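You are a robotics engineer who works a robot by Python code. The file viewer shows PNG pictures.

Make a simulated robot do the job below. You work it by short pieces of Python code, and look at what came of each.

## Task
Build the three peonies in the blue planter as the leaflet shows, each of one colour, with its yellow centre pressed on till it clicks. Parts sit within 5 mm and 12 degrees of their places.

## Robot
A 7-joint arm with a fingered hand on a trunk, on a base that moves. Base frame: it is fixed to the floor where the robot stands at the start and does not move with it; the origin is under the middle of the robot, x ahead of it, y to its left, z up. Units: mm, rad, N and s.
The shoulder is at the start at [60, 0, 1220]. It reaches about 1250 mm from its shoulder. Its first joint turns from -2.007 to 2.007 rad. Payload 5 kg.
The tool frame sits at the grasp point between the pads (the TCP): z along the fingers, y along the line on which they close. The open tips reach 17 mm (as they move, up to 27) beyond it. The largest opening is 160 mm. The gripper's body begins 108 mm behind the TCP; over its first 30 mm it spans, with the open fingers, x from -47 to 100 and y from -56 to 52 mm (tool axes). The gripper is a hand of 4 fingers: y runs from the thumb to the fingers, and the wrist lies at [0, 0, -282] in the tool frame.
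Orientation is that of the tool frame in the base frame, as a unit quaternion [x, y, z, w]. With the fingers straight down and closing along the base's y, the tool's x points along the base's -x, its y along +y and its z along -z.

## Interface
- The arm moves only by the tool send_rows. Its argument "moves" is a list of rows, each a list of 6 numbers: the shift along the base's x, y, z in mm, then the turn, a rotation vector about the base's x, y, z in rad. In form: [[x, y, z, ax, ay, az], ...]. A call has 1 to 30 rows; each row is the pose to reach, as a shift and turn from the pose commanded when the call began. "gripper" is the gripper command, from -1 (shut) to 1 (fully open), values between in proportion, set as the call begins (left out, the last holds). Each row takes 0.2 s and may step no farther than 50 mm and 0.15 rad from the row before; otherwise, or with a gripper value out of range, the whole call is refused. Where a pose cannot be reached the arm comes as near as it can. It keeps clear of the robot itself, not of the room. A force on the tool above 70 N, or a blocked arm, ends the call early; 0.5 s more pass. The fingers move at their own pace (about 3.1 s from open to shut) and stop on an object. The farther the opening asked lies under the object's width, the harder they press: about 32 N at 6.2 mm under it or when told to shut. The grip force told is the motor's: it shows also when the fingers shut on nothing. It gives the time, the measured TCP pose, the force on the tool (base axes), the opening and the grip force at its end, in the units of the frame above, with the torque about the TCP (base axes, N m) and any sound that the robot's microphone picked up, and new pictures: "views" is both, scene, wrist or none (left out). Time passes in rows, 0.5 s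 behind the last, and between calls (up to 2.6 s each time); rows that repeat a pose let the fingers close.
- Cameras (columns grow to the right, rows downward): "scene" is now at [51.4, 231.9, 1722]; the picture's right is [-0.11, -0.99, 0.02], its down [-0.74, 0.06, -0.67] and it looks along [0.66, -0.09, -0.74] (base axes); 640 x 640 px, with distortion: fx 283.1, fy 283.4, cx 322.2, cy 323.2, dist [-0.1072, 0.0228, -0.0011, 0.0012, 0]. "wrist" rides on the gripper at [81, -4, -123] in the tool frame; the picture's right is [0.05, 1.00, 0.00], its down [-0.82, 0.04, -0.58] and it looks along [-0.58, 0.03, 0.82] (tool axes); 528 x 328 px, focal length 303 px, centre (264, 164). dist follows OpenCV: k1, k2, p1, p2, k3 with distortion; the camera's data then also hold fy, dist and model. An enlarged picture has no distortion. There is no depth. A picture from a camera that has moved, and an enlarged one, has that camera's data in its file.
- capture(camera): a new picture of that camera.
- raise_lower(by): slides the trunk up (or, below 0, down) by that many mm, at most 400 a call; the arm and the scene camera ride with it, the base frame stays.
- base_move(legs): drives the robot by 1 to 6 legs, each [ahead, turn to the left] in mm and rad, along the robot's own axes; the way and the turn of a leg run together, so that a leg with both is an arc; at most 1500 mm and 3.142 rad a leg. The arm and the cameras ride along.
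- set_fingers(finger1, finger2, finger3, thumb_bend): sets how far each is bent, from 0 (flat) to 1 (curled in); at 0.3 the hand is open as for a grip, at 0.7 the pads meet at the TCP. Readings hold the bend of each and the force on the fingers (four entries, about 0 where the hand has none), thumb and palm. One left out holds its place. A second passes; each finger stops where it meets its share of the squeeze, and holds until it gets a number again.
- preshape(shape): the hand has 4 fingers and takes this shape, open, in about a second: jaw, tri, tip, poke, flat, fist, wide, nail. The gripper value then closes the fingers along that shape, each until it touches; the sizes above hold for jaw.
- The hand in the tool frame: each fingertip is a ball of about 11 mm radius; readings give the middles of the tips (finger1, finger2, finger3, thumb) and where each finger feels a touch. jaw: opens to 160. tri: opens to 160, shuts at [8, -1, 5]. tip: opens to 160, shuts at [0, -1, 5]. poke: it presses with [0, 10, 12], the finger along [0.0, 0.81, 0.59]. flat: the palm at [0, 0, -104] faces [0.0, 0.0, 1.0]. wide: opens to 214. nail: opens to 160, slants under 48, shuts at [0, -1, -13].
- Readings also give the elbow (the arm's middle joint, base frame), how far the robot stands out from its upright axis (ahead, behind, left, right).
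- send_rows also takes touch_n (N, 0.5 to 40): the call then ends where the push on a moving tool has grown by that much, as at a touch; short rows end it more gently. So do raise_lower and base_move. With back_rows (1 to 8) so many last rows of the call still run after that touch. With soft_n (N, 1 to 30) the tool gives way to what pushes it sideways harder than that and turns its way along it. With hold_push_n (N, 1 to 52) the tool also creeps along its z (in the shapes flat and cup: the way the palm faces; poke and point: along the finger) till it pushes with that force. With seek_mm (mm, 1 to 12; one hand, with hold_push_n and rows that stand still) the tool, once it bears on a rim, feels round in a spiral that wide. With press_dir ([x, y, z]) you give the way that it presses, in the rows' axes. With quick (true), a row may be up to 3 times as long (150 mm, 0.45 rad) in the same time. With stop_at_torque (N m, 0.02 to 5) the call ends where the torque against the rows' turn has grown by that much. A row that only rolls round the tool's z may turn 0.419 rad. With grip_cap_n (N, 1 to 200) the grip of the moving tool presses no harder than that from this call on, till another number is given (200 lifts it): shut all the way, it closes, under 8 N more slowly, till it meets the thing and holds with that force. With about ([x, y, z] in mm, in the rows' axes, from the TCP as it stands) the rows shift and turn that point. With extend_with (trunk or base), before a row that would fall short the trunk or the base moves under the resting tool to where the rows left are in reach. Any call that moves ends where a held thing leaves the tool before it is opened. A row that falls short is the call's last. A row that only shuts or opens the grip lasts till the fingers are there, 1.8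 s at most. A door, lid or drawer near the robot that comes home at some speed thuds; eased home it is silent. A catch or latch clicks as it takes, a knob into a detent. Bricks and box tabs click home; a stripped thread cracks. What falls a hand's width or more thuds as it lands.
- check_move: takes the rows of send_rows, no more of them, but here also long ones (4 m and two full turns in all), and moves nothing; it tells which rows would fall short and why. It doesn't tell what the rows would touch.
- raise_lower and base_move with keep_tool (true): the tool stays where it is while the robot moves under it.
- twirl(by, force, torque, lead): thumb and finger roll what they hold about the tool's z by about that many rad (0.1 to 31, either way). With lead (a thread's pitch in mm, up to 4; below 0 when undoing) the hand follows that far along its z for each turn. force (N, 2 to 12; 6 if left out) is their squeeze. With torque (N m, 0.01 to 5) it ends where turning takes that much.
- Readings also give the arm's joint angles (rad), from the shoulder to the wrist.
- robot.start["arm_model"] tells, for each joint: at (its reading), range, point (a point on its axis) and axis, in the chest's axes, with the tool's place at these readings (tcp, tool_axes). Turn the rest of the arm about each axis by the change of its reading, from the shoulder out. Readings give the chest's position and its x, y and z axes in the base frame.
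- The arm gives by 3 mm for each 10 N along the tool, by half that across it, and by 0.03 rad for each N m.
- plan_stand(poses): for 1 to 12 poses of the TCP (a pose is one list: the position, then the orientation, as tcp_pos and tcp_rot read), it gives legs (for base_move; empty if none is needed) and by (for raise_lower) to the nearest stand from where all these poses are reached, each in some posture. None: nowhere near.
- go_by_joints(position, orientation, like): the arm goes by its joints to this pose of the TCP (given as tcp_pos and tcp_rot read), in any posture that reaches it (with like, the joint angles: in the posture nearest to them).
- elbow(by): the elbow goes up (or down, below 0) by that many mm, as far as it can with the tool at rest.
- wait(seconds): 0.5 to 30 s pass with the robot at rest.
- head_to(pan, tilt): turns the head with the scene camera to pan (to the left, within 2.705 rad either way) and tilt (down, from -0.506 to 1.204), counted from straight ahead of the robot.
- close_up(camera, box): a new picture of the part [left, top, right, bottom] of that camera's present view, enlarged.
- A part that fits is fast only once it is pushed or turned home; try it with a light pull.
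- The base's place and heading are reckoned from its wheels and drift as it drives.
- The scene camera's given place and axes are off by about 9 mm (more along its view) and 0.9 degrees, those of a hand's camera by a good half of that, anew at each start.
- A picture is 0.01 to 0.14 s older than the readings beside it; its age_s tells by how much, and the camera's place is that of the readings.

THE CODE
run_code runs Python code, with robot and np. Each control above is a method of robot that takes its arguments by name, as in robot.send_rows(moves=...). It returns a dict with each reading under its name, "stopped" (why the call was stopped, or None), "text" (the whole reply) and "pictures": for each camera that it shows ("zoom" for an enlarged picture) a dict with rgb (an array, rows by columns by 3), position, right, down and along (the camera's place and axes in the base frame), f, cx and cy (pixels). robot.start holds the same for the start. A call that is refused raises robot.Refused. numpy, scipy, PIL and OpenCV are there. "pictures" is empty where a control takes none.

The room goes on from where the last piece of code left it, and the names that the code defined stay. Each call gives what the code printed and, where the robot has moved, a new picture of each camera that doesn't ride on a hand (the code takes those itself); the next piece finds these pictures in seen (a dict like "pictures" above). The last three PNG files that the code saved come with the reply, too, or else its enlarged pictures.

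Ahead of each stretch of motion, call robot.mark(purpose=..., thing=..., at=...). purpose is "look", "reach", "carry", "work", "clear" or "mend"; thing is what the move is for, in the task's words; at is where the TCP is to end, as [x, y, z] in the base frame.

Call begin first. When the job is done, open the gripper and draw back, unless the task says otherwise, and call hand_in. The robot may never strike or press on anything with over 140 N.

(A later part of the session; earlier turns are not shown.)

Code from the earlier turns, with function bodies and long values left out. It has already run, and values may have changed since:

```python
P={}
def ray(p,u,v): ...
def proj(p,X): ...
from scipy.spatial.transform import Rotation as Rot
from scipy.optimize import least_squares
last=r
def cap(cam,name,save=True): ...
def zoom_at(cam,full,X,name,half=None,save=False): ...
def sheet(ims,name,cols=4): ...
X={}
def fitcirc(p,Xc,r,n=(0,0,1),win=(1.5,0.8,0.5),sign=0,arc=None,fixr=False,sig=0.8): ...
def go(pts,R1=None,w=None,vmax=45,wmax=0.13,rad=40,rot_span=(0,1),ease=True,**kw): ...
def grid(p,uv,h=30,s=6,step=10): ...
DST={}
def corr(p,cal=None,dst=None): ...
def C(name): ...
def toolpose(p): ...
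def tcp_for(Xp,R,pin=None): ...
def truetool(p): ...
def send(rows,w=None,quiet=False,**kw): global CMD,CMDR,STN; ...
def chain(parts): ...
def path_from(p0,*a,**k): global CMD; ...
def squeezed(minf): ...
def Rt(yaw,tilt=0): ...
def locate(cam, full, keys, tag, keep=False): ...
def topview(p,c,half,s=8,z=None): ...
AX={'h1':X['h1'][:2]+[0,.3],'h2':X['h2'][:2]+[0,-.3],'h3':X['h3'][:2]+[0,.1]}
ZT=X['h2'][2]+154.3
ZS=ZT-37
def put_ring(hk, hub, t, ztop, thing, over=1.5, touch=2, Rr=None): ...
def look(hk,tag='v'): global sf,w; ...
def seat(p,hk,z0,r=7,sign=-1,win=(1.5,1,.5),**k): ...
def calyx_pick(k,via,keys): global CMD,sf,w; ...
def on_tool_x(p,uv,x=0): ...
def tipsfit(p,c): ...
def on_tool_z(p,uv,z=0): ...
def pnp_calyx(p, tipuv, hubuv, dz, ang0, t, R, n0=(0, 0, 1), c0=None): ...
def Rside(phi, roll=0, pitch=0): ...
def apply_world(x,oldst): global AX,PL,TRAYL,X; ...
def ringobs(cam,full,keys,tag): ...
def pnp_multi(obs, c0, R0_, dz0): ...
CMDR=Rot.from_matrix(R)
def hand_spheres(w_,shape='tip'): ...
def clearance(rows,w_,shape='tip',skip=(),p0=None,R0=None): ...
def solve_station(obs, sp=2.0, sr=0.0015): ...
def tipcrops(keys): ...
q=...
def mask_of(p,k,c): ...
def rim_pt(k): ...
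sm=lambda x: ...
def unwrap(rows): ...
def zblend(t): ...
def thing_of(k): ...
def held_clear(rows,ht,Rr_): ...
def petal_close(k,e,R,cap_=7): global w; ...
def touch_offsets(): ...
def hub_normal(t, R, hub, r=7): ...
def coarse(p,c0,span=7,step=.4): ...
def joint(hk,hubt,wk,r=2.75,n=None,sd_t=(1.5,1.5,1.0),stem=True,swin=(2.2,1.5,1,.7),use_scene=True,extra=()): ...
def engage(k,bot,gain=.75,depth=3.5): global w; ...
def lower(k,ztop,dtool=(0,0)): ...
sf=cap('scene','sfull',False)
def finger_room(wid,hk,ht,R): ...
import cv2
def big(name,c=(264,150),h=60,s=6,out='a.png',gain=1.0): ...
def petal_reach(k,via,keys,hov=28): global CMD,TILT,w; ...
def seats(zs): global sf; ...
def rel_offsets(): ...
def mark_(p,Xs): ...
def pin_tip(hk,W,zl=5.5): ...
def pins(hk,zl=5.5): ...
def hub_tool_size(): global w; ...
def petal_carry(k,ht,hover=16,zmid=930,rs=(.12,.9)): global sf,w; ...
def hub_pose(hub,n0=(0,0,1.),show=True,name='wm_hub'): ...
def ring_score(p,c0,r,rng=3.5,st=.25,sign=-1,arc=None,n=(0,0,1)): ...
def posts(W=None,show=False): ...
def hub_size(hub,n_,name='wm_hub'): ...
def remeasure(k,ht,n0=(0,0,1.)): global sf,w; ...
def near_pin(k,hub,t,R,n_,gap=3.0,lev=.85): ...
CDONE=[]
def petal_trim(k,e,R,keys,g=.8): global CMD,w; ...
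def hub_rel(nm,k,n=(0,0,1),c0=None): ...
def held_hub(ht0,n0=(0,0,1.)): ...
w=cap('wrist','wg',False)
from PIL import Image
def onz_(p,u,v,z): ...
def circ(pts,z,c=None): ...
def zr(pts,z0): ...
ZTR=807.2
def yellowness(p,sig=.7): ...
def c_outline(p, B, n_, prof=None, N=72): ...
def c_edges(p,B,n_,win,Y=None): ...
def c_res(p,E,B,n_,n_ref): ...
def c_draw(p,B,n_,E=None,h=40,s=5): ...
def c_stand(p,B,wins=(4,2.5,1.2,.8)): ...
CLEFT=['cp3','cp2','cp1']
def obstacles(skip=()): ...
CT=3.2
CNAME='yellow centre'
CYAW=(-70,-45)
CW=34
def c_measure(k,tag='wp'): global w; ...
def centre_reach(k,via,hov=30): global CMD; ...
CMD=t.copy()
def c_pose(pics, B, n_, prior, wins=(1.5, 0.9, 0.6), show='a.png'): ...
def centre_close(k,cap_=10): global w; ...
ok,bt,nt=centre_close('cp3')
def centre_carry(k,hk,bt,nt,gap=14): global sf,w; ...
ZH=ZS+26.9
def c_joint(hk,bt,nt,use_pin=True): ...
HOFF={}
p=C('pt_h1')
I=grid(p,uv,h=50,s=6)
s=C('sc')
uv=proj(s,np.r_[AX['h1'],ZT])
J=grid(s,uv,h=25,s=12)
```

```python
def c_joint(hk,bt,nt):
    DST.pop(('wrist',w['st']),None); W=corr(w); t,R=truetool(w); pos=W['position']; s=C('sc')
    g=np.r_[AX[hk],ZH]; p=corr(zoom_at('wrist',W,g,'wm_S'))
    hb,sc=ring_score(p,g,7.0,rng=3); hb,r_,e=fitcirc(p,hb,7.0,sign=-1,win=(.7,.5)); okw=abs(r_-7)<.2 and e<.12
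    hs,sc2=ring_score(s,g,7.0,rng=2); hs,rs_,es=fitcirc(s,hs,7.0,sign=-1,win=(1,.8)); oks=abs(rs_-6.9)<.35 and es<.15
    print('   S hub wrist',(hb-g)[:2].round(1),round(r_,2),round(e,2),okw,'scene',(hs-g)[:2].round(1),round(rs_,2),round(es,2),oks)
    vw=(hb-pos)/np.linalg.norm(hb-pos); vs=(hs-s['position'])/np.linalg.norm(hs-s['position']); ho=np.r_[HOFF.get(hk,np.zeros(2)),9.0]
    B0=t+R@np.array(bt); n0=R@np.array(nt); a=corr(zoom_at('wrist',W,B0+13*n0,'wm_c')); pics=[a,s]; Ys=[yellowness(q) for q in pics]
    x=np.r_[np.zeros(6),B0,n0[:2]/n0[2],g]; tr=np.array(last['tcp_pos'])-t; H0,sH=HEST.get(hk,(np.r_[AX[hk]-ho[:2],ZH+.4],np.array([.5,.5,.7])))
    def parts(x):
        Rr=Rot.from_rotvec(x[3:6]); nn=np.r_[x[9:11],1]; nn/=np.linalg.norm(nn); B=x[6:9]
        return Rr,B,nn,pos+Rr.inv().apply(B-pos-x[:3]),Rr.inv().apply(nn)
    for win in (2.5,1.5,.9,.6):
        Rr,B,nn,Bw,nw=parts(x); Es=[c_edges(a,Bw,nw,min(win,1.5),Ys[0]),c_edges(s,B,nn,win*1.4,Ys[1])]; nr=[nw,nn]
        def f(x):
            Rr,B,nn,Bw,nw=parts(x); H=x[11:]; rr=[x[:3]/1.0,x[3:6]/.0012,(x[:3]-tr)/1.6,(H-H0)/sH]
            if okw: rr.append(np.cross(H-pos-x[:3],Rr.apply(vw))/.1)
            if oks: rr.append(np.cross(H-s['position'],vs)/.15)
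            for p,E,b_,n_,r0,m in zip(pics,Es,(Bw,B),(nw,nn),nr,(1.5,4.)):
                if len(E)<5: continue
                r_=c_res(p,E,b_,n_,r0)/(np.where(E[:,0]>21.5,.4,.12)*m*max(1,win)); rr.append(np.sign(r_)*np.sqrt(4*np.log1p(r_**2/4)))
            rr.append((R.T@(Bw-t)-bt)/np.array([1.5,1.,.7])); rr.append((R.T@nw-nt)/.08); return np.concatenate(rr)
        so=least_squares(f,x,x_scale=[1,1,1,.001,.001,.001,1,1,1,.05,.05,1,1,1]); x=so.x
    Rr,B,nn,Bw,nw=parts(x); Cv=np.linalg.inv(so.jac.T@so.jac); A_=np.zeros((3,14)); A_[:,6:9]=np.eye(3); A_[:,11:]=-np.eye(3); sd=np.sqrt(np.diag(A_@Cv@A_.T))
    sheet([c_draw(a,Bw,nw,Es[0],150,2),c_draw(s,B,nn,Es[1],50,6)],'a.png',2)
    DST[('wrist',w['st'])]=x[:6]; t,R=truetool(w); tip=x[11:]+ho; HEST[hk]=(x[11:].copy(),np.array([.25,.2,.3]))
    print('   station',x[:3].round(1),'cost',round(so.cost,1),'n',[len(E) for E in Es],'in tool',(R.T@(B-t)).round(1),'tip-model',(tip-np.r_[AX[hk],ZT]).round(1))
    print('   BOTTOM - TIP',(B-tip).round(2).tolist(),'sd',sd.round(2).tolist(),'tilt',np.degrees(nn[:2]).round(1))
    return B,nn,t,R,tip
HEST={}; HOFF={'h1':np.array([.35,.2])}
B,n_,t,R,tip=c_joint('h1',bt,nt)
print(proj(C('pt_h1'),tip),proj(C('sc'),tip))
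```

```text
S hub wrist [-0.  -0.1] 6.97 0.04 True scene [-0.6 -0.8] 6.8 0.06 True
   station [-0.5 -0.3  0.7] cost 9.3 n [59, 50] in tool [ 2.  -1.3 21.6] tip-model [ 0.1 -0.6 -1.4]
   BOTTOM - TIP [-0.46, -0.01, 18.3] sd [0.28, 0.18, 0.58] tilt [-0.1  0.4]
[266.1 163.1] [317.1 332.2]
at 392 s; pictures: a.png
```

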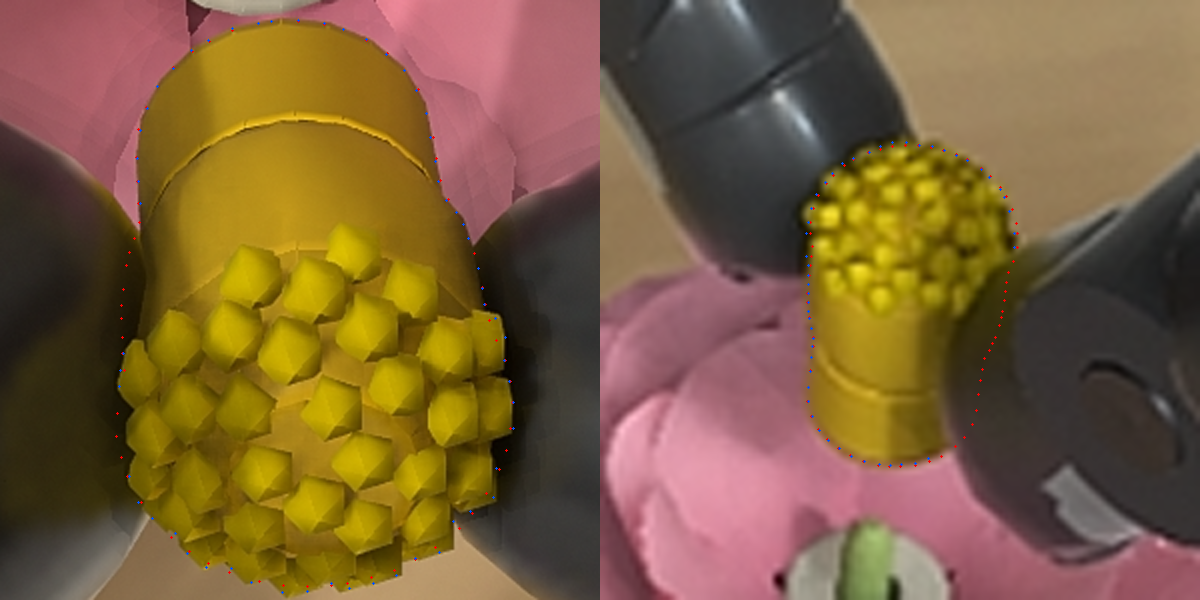

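```python
def c_remeasure(hk,bt,nt):
    global w,sf
    w=cap('wrist','wc',False); sf=cap('scene','sfull',False); locate('scene',sf,['h1','h2','h3'],'sm')
    s=zoom_at('scene',corr(sf),np.r_[AX[hk],ZT+8],'sc'); a=zoom_at('wrist',corr(w),np.r_[AX[hk],ZT+8],'wz',half=60)
    u,v=np.round(proj(corr(s),np.r_[AX[hk],ZT+6])).astype(int)
    sheet([a['rgb'],cv2.resize(s['rgb'][v-55:v+55,u-88:u+88],None,fx=3,fy=3,interpolation=cv2.INTER_CUBIC)],'b.png',2)
    return c_joint(hk,bt,nt)
def c_near(hk,rel,gap=3.5):
    d=np.r_[-np.array(rel[:2]),gap-rel[2]]; robot.mark(purpose='carry',thing=CNAME,at=(CMD+d).tolist())
    send([[*(d[:2]*.7),d[2]*.3,0,0,0],[*d[:2],d[2]*.75,0,0,0],[*d,0,0,0]])
    return c_remeasure(hk,bt,nt)
B,n_,t,R,tip=c_near('h1',(0.0,-0.2,17.0))
```

```text
t 392.9 p [672.2, 122.7, 1046.7] yaw/tilt [-45.2, 2.8, 2.0] F [0.0, 0.6, 0.0] w 12.5 gf 10.2 ff [0.1, 8.3, 0.0, 0.0, 7.9, 0.0] stop None ['touch: [-, [0.4, 7.8, 5.2], -, [2.4, -7.9, 4.5]]']
   cmd [ 671.8  122.7 1045.1] read-cmd [0.4 0.  1.6]
   h1 [0.2 0.5] 9.48 0.112 
   h2 [0.1 0.5] 9.47 0.151 
   h3 [0.1 0.5] 9.52 0.167 
   scene station [-0.  -0.1 -0. ] 0.1
   S hub wrist [ 0.9 -0.9] 6.92 0.03 True scene [-0.8 -0.9] 6.75 0.08 True
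   station [-1.5  0.4  0.4] cost 9.4 n [53, 47] in tool [ 2.2 -1.3 21.5] tip-model [-0.  -0.6 -1.6]
   BOTTOM - TIP [-0.8, 0.41, 4.04] sd [0.28, 0.18, 0.54] tilt [ 0.3 -0.1]
at 393 s; pictures: scene, b.png, a.png
```

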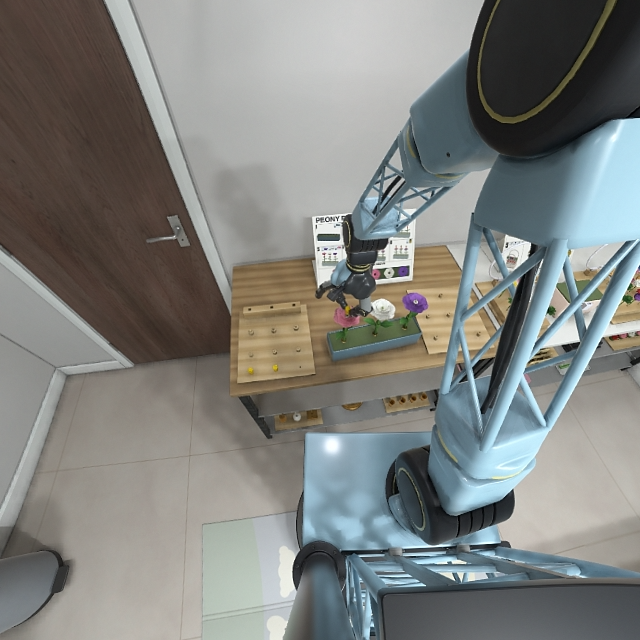

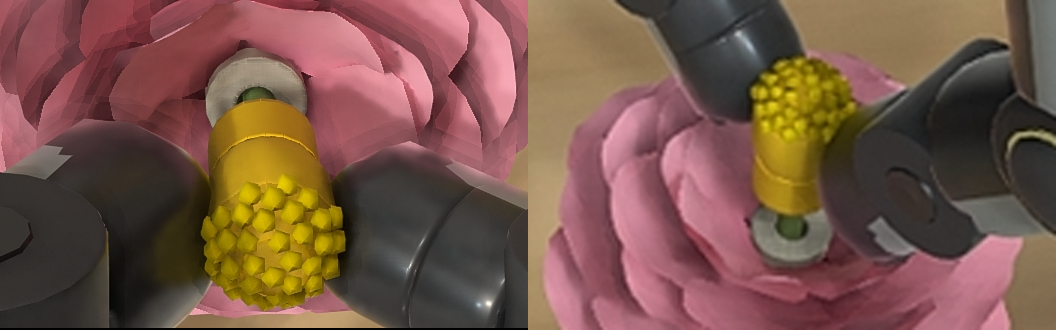

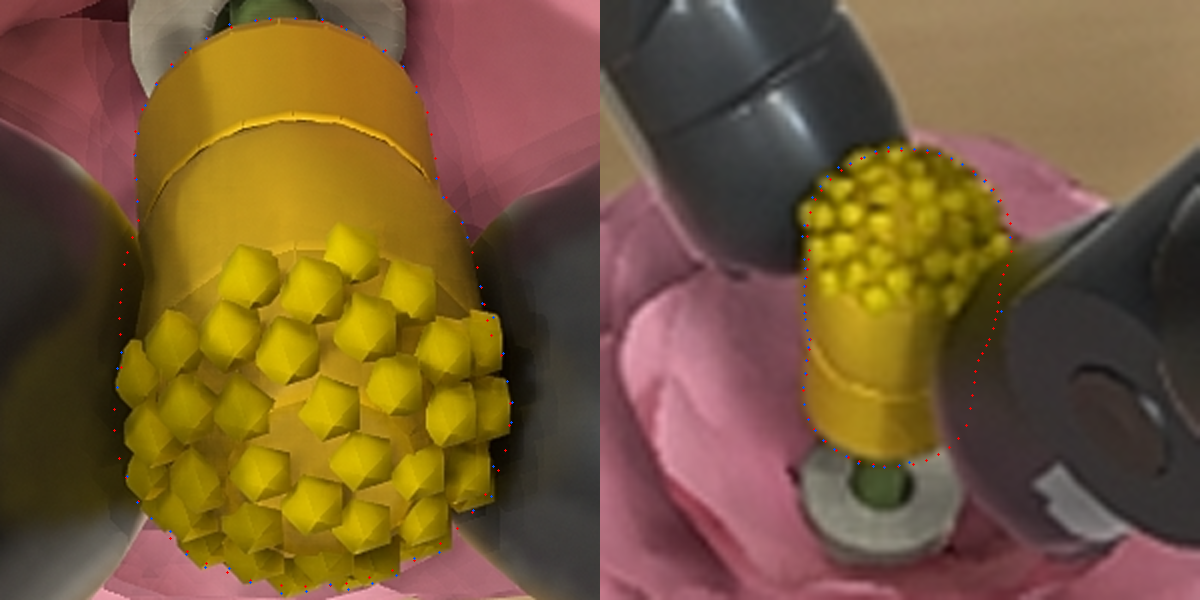

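```python
def c_engage(hk,rel,depth=8.,gain=.65,tn=2.0):
    off=-gain*np.array(rel[:2]); dz=-(rel[2]+depth); robot.mark(purpose='carry',thing=CNAME,at=(CMD+[*off,dz]).tolist())
    zs=[-.8]+list(np.arange(-2.3,dz,-1.5))+[dz]; z0=last['tcp_pos'][2]; c0=CMD[2]
    send([[*off,z,0,0,0] for z in zs],touch_n=tn); print('   went',round(last['tcp_pos'][2]-z0,1),'cmd',round(CMD[2]-c0,1),last.get('touch'),last.get('mean force'))
def c_look(hk):
    global w,sf
    w=cap('wrist','wc',False); sf=cap('scene','sfull',False); locate('scene',sf,['h1','h2','h3'],'sm')
    s=zoom_at('scene',corr(sf),np.r_[AX[hk],ZT+8],'sc'); a=zoom_at('wrist',corr(w),np.r_[AX[hk],ZT+4],'wz',half=60)
    u,v=np.round(proj(corr(s),np.r_[AX[hk],ZT+4])).astype(int)
    sheet([a['rgb'],cv2.resize(s['rgb'][v-55:v+55,u-88:u+88],None,fx=3,fy=3,interpolation=cv2.INTER_CUBIC)],'b.png',2)
c_engage('h1',B-tip,depth=7.)
c_look('h1')
```

```text
t 394.9 p [672.7, 121.7, 1042.6] yaw/tilt [-45.3, 2.9, 2.3] F [0.2, 0.0, 2.7] w 12.6 gf 10.4 ff [0.0, 9.6, 0.0, 0.1, 9.9, 0.1] stop stopped in row 7: the force on the tool changed by as much as was asked; the commanded pose now lies on the row's line, as far along as the tool got ['touch: [-, [0.9, 8.4, 6.9], -, [1.9, -9.5, 5.9]]', "stopped in row 7: the force on the tool changed by as much as was asked; the commanded pose now lies on the row's line, as far along as the tool got"]
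   cmd [ 672.3  122.4 1042.6] read-cmd [ 0.4 -0.7  0. ]
   went -4.1 cmd -2.5 [None, [0.9, 8.4, 6.9], None, [1.9, -9.5, 5.9]] None
   h1 [0.1 0.5] 9.43 0.121 
   h2 [0.1 0.5] 9.47 0.158 
   h3 [-0.1  0.5] 9.45 0.107 
   scene station [-0.  -0.1 -0. ] 0.2
at 395 s; pictures: scene, b.png
```

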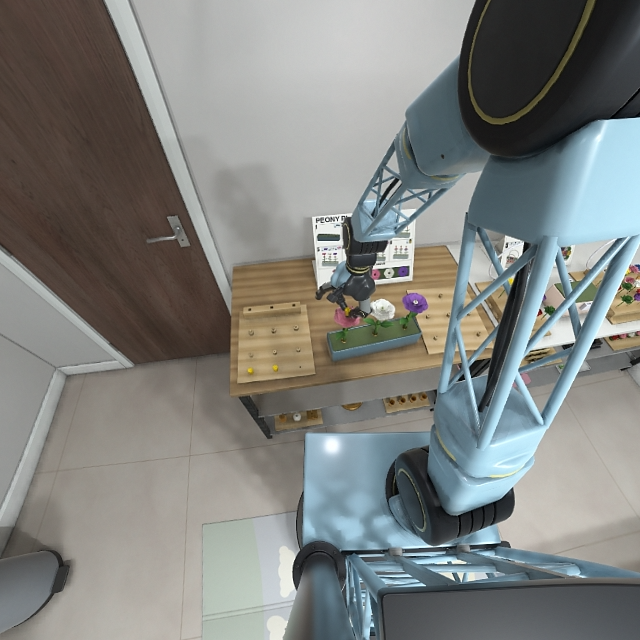

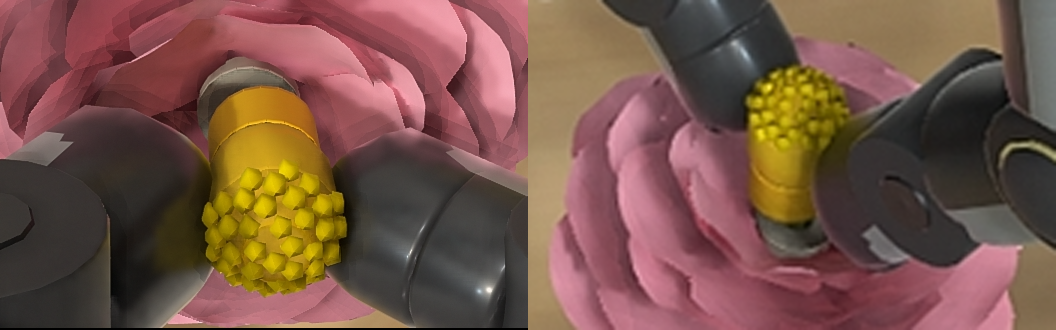

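```python
Hs=dict(HEST)
B,n_,t,R,tip=c_joint('h1',bt,nt); HEST.update(Hs); print(t, last['fingertips'])
s=C('sc'); u,v=np.round(proj(s,np.r_[AX['h1'],ZT-4])).astype(int)
I=cv2.resize(s['rgb'][v-60:v+60,u-70:u+70],None,fx=6,fy=6,interpolation=cv2.INTER_CUBIC)
for z in (ZH,ZT-1): 
    uu,vv=proj(s,np.r_[HEST['h1'][0][:2],z]); cv2.circle(I,(int((uu-u+70.5)*6),int((vv-v+60.5)*6)),3,(0,0,255),-1)
Image.fromarray(I).save('b.png'); zoom_at('wrist',corr(w),np.r_[AX['h1'],ZH],'wez',save=True);
```

```text
S hub wrist [ 3.3 -2.4] 7.4 0.1 False scene [-1.3 -2.2] 6.99 0.26 False
   station [-0.3  0.1  0.3] cost 4.6 n [53, 50] in tool [ 1.9 -1.3 21.8] tip-model [-0.  -0.6 -1.6]
   BOTTOM - TIP [-0.02, 0.65, -1.95] sd [0.65, 0.26, 0.88] tilt [0.4 0.3]
[ 671.8  122.1 1040.7] [[29.9, 95.8, 4.4], [-0.3, 15.1, 5.2], [-29.4, 94.5, 5.3], [0.9, -17.5, 3.5]]
at 395 s; pictures: a.png, b.png, wez.png
```

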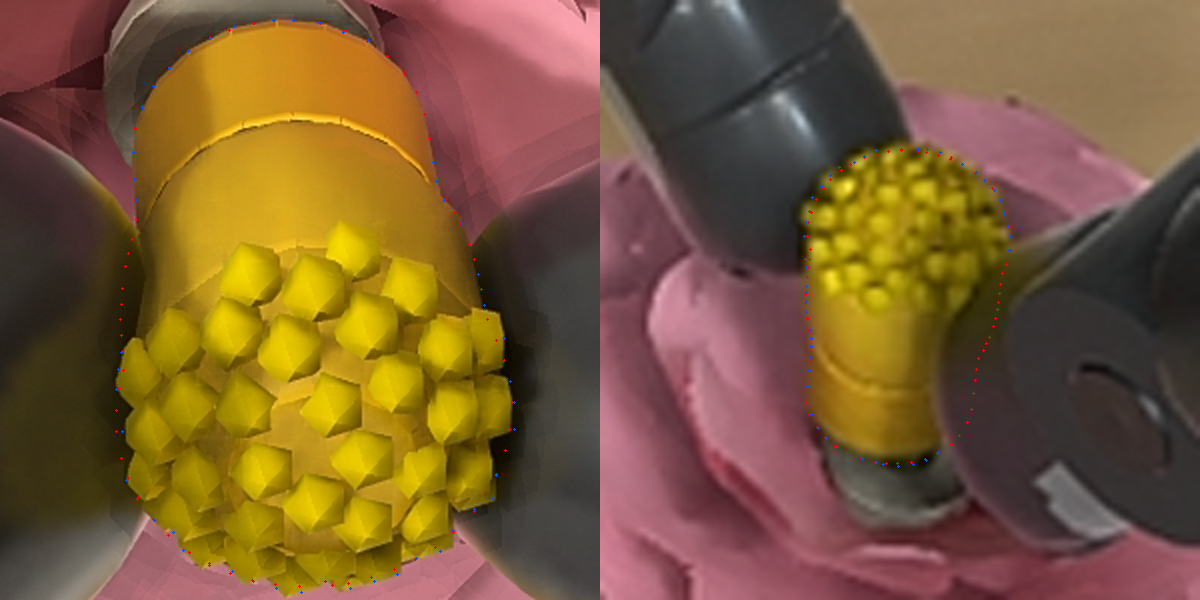

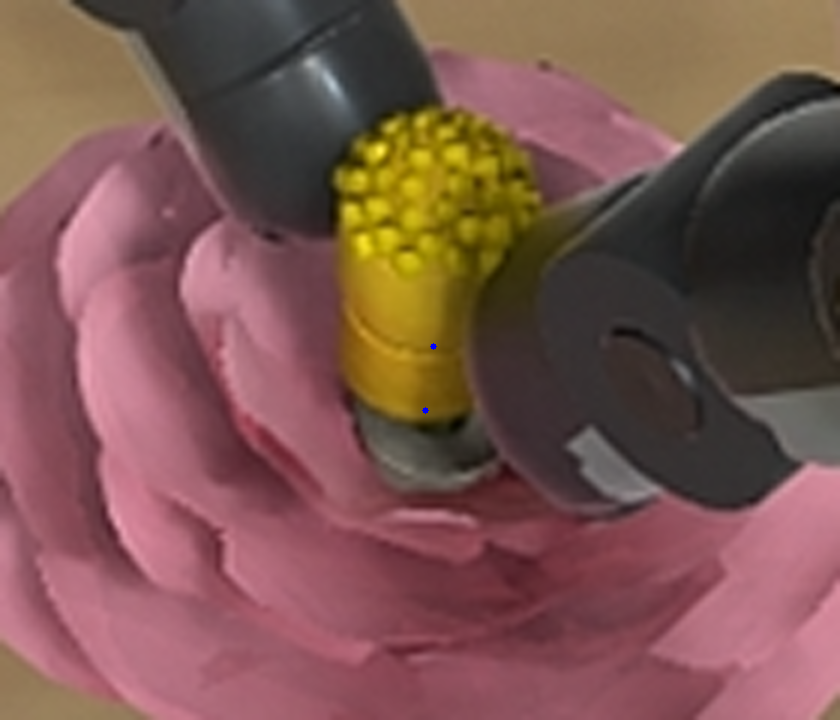

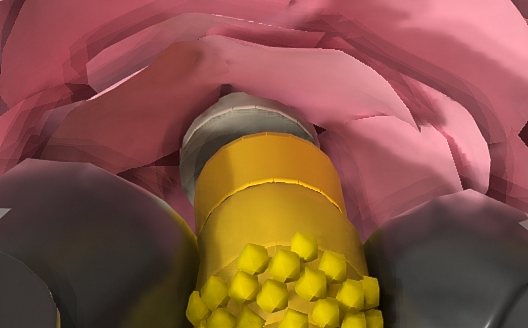

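```python
robot.mark(purpose='clear',thing=CNAME,at=CMD.tolist())
send([[0]*6],w=22); print(last['fingertips'],last.get('touch'))
c_look('h1')
```

```text
t 396.6 p [672.7, 123.0, 1042.8] yaw/tilt [-45.3, 2.9, 2.3] F [1.1, -0.1, 2.5] w 24.2 gf 6.2 ff [0.0, 2.8, 0.1, 0.1, 2.9, 0.0] stop None ['mean force: [0.15, 0.16, 2.51]', 'touch: [-, [5.9, 16.3, 16.6], -, [0.0, -26.2, 15.4]]']
   cmd [ 672.3  122.4 1042.6] read-cmd [0.4 0.6 0.2]
[[29.9, 95.8, 4.4], [-0.1, 18.6, 4.4], [-29.4, 94.5, 5.3], [0.2, -21.7, 2.7]] [None, [5.9, 16.3, 16.6], None, [0.0, -26.2, 15.4]]
   h1 [-0.1  0.5] 9.42 0.148 
   h2 [0.1 0.5] 9.5 0.163 
   h3 [-0.1  0.5] 9.44 0.164 
   scene station [-0.  -0.1  0. ] 0.2
at 397 s; pictures: scene, b.png
```

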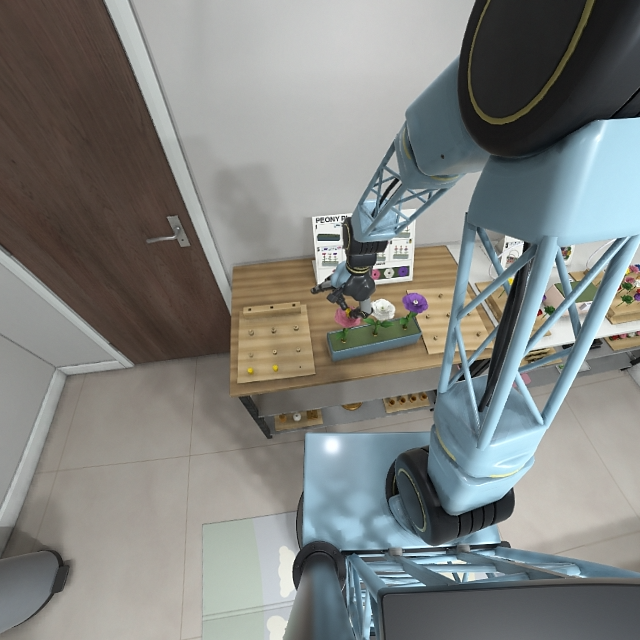

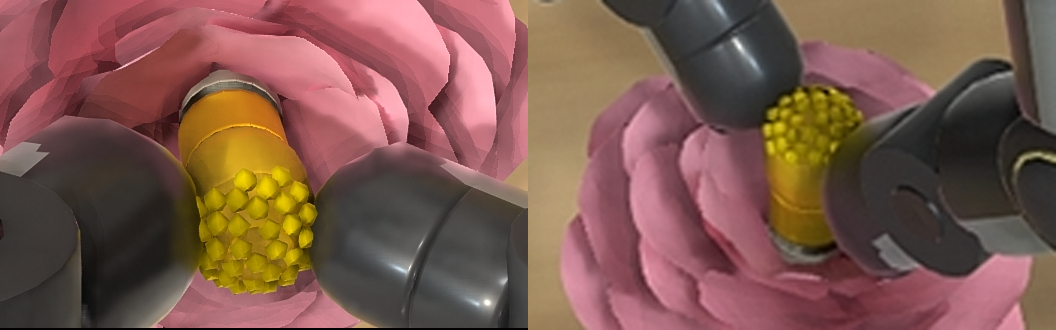

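```python
def c_state(hk,z0=2.0):
    # standing centre on its pin: pose from both pictures
    global w,sf
    c_look(hk); DST.pop(('wrist',w['st']),None); W=corr(w); t,R=truetool(w); s=C('sc'); H=HEST[hk][0]+np.r_[HOFF.get(hk,np.zeros(2)),0]; up=np.array([0,0,1.])
    Y=yellowness(s); best=None
    for z in np.arange(-1,8,.5):
        E=c_edges(s,H+[0,0,z],up,1.6,Y); sc=np.exp(-(c_res(s,E,H+[0,0,z],up,up)/.5)**2).sum() if len(E) else 0
        if best is None or sc>best[0]: best=(sc,z)
    B,n_=c_pose([s],H+[0,0,best[1]],up,lambda B,n:np.r_[(B[:2]-H[:2])/.15,n[:2]/.03],wins=(1.2,.8),show=None)
    a=corr(zoom_at('wrist',W,B+13*n_,'wm_c')); B2,n2=c_pose([a],B,n_,lambda b,n:np.r_[(b[2]-B[2])/.2,(n[:2]-n_[:2])/.03],wins=(3,2,1,.7),show=None)
    sheet([c_draw(a,B2,n2,None,150,2),c_draw(s,B,n_,None,50,6)],'a.png',2)
    top=R.T@(B2+24*n2-t); print('   ABOVE HUB',round(B[2]-H[2],1),'top in tool',top.round(1),'tool',t.round(1),last['tcp_pos']); return B,n_,top,t,R
dd=np.r_[CMDR.apply([1.3,0,0])[:2],18.]; robot.mark(purpose='clear',thing=CNAME,at=(CMD+dd).tolist())
send([[0,0,4,0,0,0],[*(dd[:2]*.5),12,0,0,0],[*dd,0,0,0]]); print(last['fingertips'],last.get('touch'))
B,n_,top,t,R=c_state('h1')
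```

```text
t 398.0 p [672.8, 124.0, 1047.4] yaw/tilt [-45.3, 2.9, 2.3] F [-0.2, -0.3, -0.1] w 21.5 gf 0.0 ff [0.0, 0.0, 0.1, 0.0, 0.1, 0.0] stop stopped in row 3: the held thing left the tool; the commanded pose is now the measured one ['stopped in row 3: the held thing left the tool; the commanded pose is now the measured one']
   cmd [ 672.4  122.3 1047.5] read-cmd [ 0.4  1.7 -0.1]
[[29.9, 124.6, -15.1], [-0.5, 21.8, 6.1], [-29.6, 121.8, -12.4], [0.7, -22.8, 4.0]] None
   h1 [0.1 0.5] 9.45 0.14 
   h2 [0.3 0.5] 9.47 0.138 
   h3 [0.  0.4] 9.48 0.137 
   scene station [-0.  -0.1 -0. ] 0.3
   bottom [ 670.5  122.5 1012.9] tilt [ 1.5 -1.7] sd [0.15, 0.1, 0.31] [1.2, 0.5] n [57] cost 7.6
   bottom [ 669.2  122.5 1012.8] tilt [ 0.8 -1.1] sd [0.09, 0.09, 0.19] [0.4, 0.4] n [61] cost 8.2
   ABOVE HUB 1.2 top in tool [ 0.5 -2.3  7.9] tool [ 671.2  123.  1044.8] [672.8, 124.0, 1047.4]
at 398 s; pictures: scene, b.png, a.png
```

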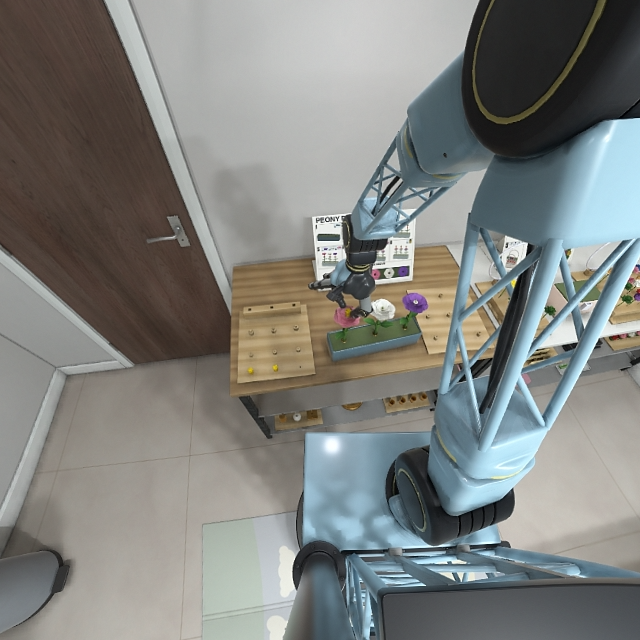

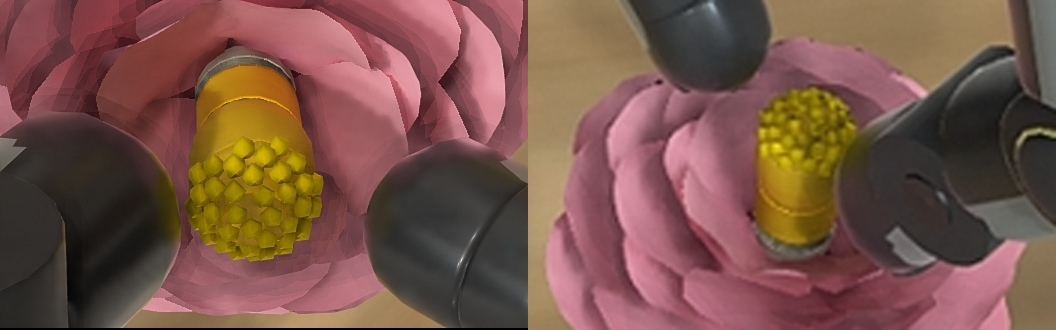

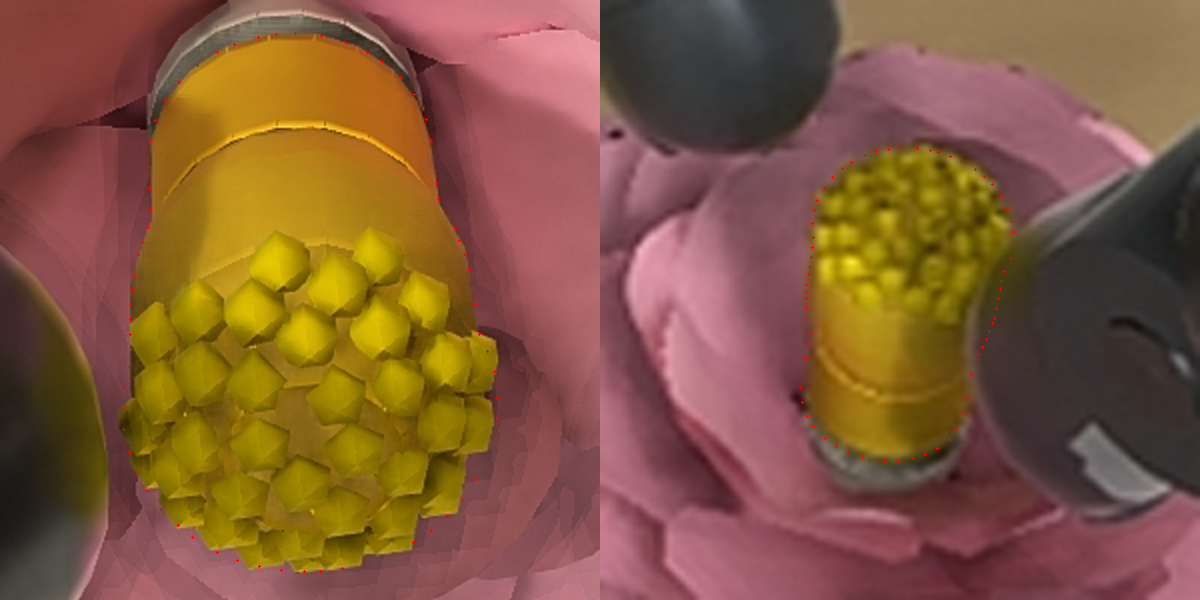

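```python
dd=np.r_[CMDR.apply([0,-1.2,0])[:2],12.]; robot.mark(purpose='reach',thing=CNAME,at=(CMD+dd).tolist())
send([[*(dd[:2]*.3),7,0,0,0],[*dd,0,0,0]])
B,n_,top,t,R=c_state('h1')
```

```text
t 398.9 p [673.0, 123.0, 1058.4] yaw/tilt [-45.3, 2.9, 2.3] F [0.6, 0.1, -0.3] w 21.4 gf 0.0 ff [0.0, 0.1, 0.0, 0.0, 0.0, 0.1] stop None []
   cmd [ 671.5  121.5 1059.5] read-cmd [ 1.5  1.5 -1.1]
   h1 [0.1 0.5] 9.41 0.126 
   h2 [-0.   0.6] 9.47 0.158 
   h3 [-0.1  0.7] 9.51 0.164 
   scene station [-0.  -0.1  0. ] 0.1
   bottom [ 670.6  123.  1014. ] tilt [2.1 0.9] sd [0.15, 0.08, 0.31] [1.2, 0.4] n [72] cost 6.8
   bottom [ 669.8  123.4 1013.8] tilt [ 0.8 -0.5] sd [0.08, 0.09, 0.19] [0.4, 0.4] n [62] cost 7.2
   ABOVE HUB 2.2 top in tool [ 0.9 -1.6 19.4] tool [ 670.9  122.9 1057.3] [673.0, 123.0, 1058.4]
at 399 s; pictures: scene, b.png, a.png
```

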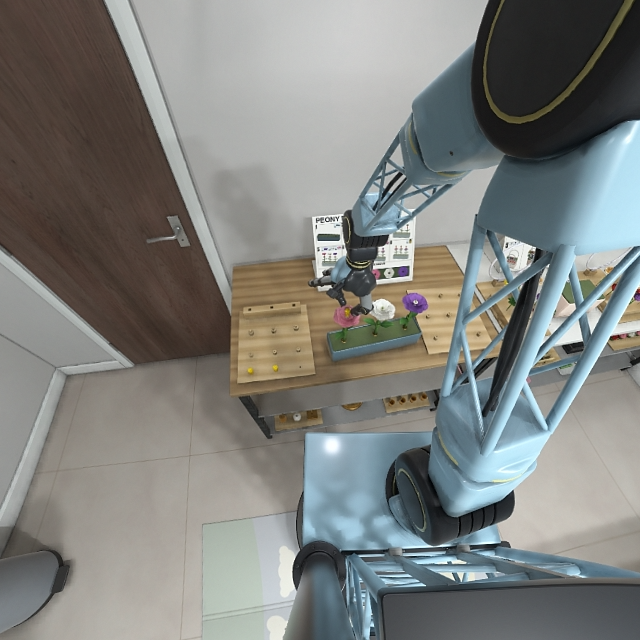

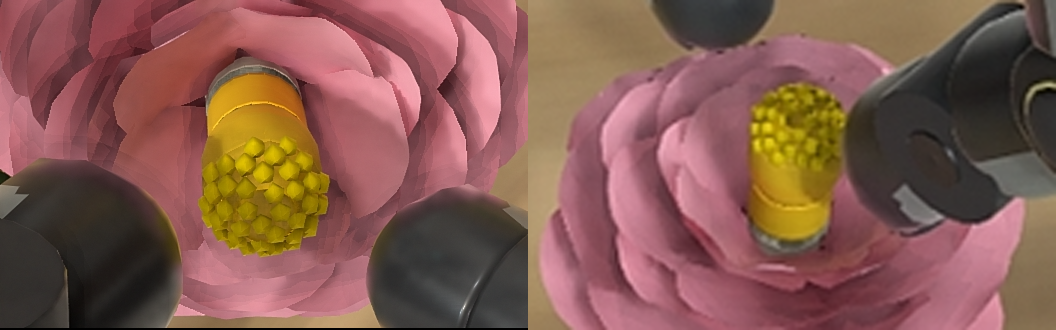

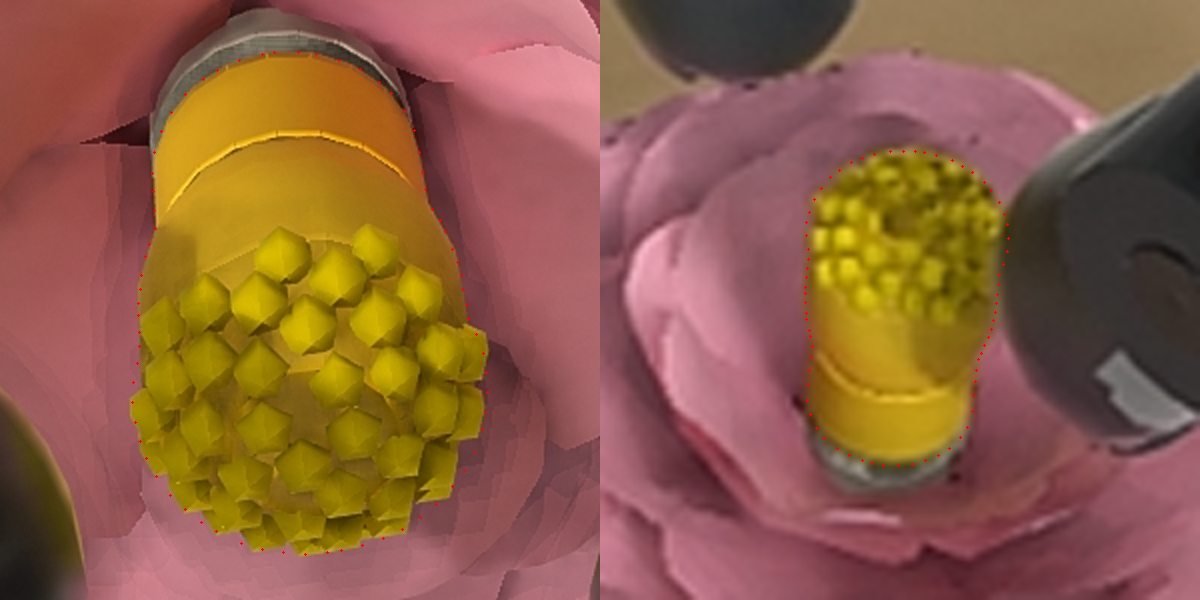

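```python
def heard(): return [l for l in last['text'].split('\n') if any(q in l.lower() for q in ('heard','sound','click','thud','crack'))]
robot.mark(purpose='work',thing=CNAME,at=(CMD+[0,0,-5]).tolist())
off=CMDR.apply([.5,-.3,0])[:2]
send([[*off,2.5,0,0,0]]*3,w=0,grip_cap_n=12); print(last['fingertips'],last.get('touch'),heard())
z0=last['tcp_pos'][2]
send([[0,0,-z,0,0,0] for z in np.arange(1.2,14.5,1.2)],touch_n=12); print('went',last['tcp_pos'][2]-z0,last['fingertips'],last.get('touch'),heard())
c_look('h1')
```

```text
t 400.1 p [670.4, 122.7, 1061.8] yaw/tilt [-45.3, 2.9, 2.3] F [-0.2, -0.6, 1.2] w 0.0 gf 4.7 ff [0.0, 0.0, 0.1, 0.1, 0.0, 0.1] stop None ['mean force: [-0.34, -0.04, -0.33]']
   cmd [ 671.   121.6 1062. ] read-cmd [-0.6  1.1 -0.2]
[[30.3, 125.0, -15.0], [0.4, 9.8, 6.8], [-30.7, 126.4, -14.8], [-0.2, -11.5, 3.6]] None []
t 402.9 p [671.8, 121.6, 1054.5] yaw/tilt [-45.3, 2.9, 2.3] F [-0.3, 0.7, 4.3] w 0.0 gf 4.7 ff [0.0, 0.1, 0.0, 0.0, 0.0, 0.0] stop stopped in row 11: the force on the tool changed by as much as was asked; the commanded pose now lies on the row's line, as far along as the tool got ['heard: snap', "stopped in row 11: the force on the tool changed by as much as was asked; the commanded pose now lies on the row's line, as far along as the tool got"]
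   cmd [ 671.   121.6 1054.5] read-cmd [ 0.8 -0.   0. ]
went -7.2999999999999545 [[29.6, 111.4, -3.8], [0.8, 6.9, 6.2], [-29.9, 110.7, -4.8], [-0.9, -10.8, 3.3]] None ['heard: snap']
   h1 [0.2 0.6] 9.47 0.114 
   h2 [0.1 0.6] 9.47 0.165 
   h3 [0.1 0.7] 9.56 0.133 
   scene station [-0.  -0.1  0. ] 0.1
at 403 s; pictures: scene, b.png
```

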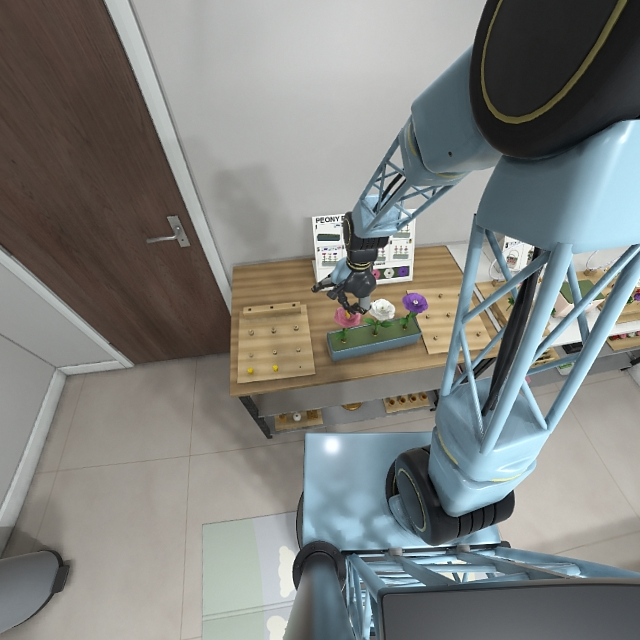

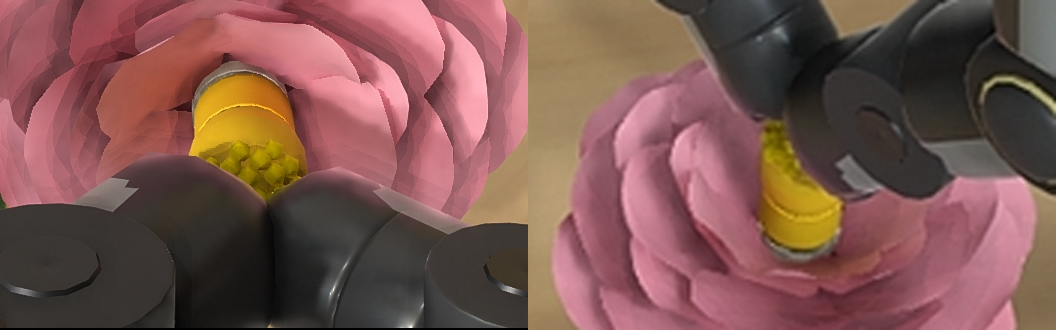

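```python
t,R=toolpose(w); p=zoom_at('wrist',corr(w),np.r_[AX['h1'],ZH+3],'wez',save=False); big('wez',(264,130),85,4,'a.png',1.2)
print(last['text'][:1200])
```

```text
clock: 402.9
tcp_pos: [671.8, 121.6, 1054.5]
tcp_rot: [0.385, 0.922, 0.028, 0.016]
contact_force: [-0.3, 0.7, 4.3]
wrist_torque: [0.01, 0.01, 0.0]
gripper_width: 0.0
gripper_force: 4.7
shape: tip
bend: [0.14, 0.71, 0.13, 0.7]
finger forces: [0.0, 0.1, 0.0, 0.0, 0.0, 0.0]
fingertips: [[29.6, 111.4, -3.8], [0.8, 6.9, 6.2], [-29.9, 110.7, -4.8], [-0.9, -10.8, 3.3]]
joint angles: [-0.239, 0.271, -0.01, 2.248, 0.049, 0.553, -0.593]
elbow: [341.6, 43.0, 1687.5]
joints allow a turn about the tool's z of: [4.538, -3.491]
trunk travel left (down, up): [-575.0, 415.0]
robot x, y, heading: [112.2, 1.1, 0.003]
stands out: [678.0, 309.0, 350.0, 350.0]
chest position: [128.9, 2.0, 1223.2]
chest axes: [[0.9999, 0.0001, -0.0141], [-0.0001, 1.0, -0.0001], [0.0141, 0.0001, 0.9999]]
head pan, tilt: [0.002, 0.948]
heard: snap
stopped in row 11: the force on the tool changed by as much as was asked; the commanded pose now lies on the row's line, as far along as the tool got
at 403 s; pictures: a.png
```

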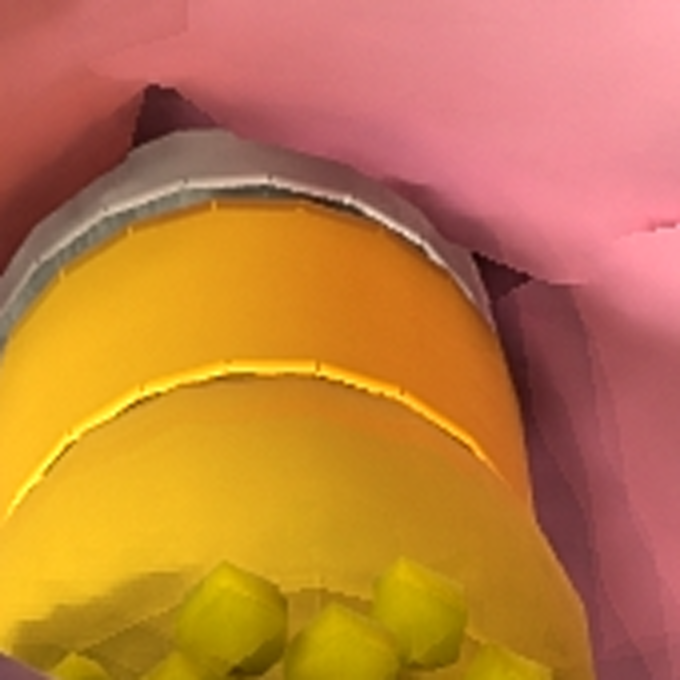

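```python
CDONE.append('h1'); HG=19.5
rows,T=centre_reach('cp2',[CMD+[0,0,28],[610,300,1060]])
robot.mark(purpose='reach',thing=CNAME,at=T.tolist())
send(rows,w=CW); print(heard())
e,es,t,R=c_measure('cp2')
CMD=t.copy(); dd=R@(.3*e+.7*es); robot.mark(purpose='reach',thing=CNAME,at=(CMD+dd).tolist())
go([CMD+dd],None,vmax=12)
e,es,t,R=c_measure('cp2'); CMD=t.copy(); print(last['fingertips'])
sf=cap('scene','sfull',False); s=zoom_at('scene',corr(sf),np.r_[AX['h1'],ZT],'sc'); u,v=np.round(proj(corr(s),np.r_[AX['h1'],ZT-10])).astype(int); P['tmp']={'rgb':s['rgb']}; big('tmp',(u,v),100,3,'b.png')
```

```text
rows 13 [(np.float64(21.4), 11.0, [0.0, -30.0, 4.0, 12.0], 'cp2'), (np.float64(21.8), 11.0, [0.0, 60.0, 6.0, 11.0], 'post cx2')]
t 405.9 p [584.9, 358.2, 861.2] yaw/tilt [-70.4, 2.7, 0.9] F [-0.4, -0.3, 0.2] w 31.5 gf 0.0 ff [0.1, 0.1, 0.0, 0.0, 0.0, 0.0] stop None []
   cmd [584.7 358.7 861.5] read-cmd [ 0.2 -0.5 -0.3]
[]
   centre [584.3 358.1 807.2] grow 0.05 n 72 res foot/side/top [np.float64(0.06), np.float64(0.03), np.float64(0.15)]
   tool [584.  358.  861.3] read [584.9, 358.2, 861.2] LEFT [-0.4 -0.5 29.7] by size [-0.  -0.5 29.1]
t 407.2 p [584.8, 358.7, 831.7] yaw/tilt [-70.4, 2.7, 1.0] F [0.3, -0.5, 0.1] w 31.5 gf 0.0 ff [0.0, 0.0, 0.1, 0.1, 0.1, 0.1] stop None []
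   cmd [585.1 358.2 832. ] read-cmd [-0.3  0.5 -0.3]
   centre [583.9 358.5 807.2] grow 0.05 n 72 res foot/side/top [np.float64(0.08), np.float64(0.03), np.float64(0.13)]
   tool [584.7 358.8 831.2] read [584.8, 358.7, 831.7] LEFT [-0.5 -0.1 -0.2] by size [ 0.1 -0.1 -1.1]
[[29.7, 124.4, -15.5], [-0.4, 26.7, 7.3], [-30.7, 123.0, -12.8], [0.3, -30.4, 5.0]]
at 407 s; pictures: scene, wp.png, a.png, b.png
```

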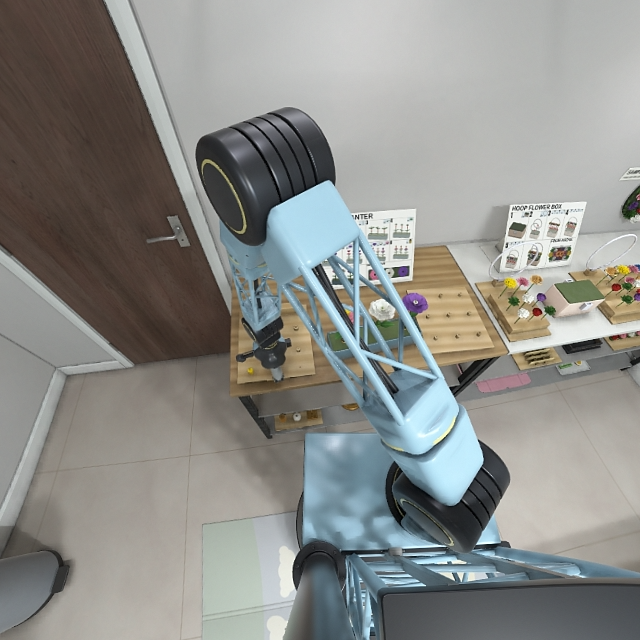

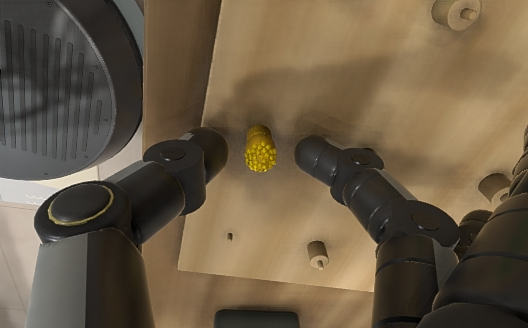

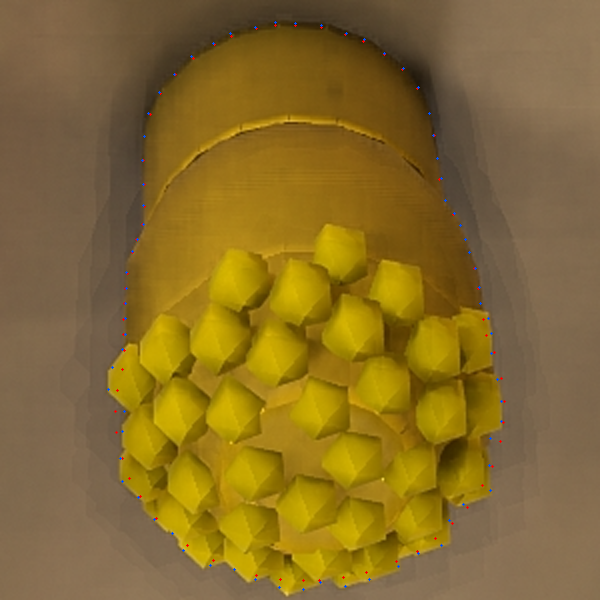

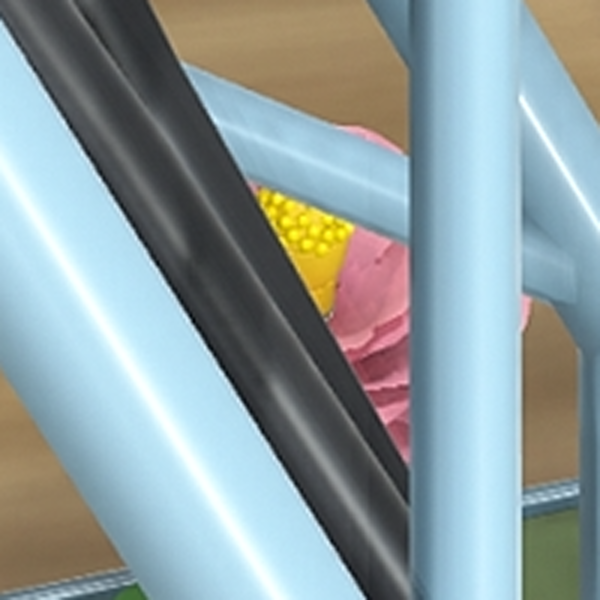

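```python
def centre_close(k,dd=(0,0,0),cap_=10):
    global w
    dd=np.array(dd,float); robot.mark(purpose='reach',thing=CNAME,at=(CMD+dd).tolist())
    send([[*dd,0,0,0]]*(5 if np.abs(dd).max()>0 else 1),w=0,grip_cap_n=cap_); ok=squeezed(cap_*.7); print('   tips',last['fingertips'],last.get('touch'))
    w=cap('wrist','wg',False); W=corr(w); t,R=truetool(w); p=corr(zoom_at('wrist',W,X[k]+[0,0,13],'wg_c')); tz=zblend(t)
    B0,E=c_stand(p,X[k]); zt=ZTR-(tz[2]-t[2])
    B,n_=c_pose([p],B0,(0,0,1.),lambda B,n:np.r_[(B[2]-zt)/.6,n[:2]/.05])
    bt=R.T@(B-t); nt=R.T@n_; print('   in tool: bottom',bt,'axis',nt.round(3).tolist(),'at grip height',bt+nt*HG); return ok,bt,nt
ok,bt,nt=centre_close('cp2',(0,0,1.0))
```

```text
t 408.6 p [585.9, 359.4, 832.6] yaw/tilt [-70.4, 2.7, 1.0] F [0.1, 0.2, -0.6] w 11.0 gf 9.5 ff [0.1, 9.6, 0.1, 0.0, 9.8, 0.0] stop None ['mean force: [-0.33, -0.23, 0.4]', 'touch: [-, [0.4, 7.3, 5.6], -, [0.1, -7.9, 5.7]]']
   cmd [584.7 358.8 832.2] read-cmd [1.2 0.6 0.4]
   tips [[30.0, 118.1, -10.9], [0.1, 15.6, 6.5], [-30.6, 113.7, -6.3], [-0.2, -18.0, 4.1]] [None, [0.4, 7.3, 5.6], None, [0.1, -7.9, 5.7]]
   centre [585.9 357.4 807.2] grow 0.18 n 42 res foot/side/top [np.float64(0.16), np.float64(0.26), np.float64(0.26)]
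   bottom [585.5 357.8 807.7] tilt [ 3.  -0.6] sd [0.12, 0.23, 0.53] [0.6, 0.6] n [45] cost 6.3
   in tool: bottom [-1.3 -2.  24.7] axis [-0.028, 0.098, -0.995] at grip height [-1.8 -0.1  5.3]
at 409 s; pictures: scene, a.png
```

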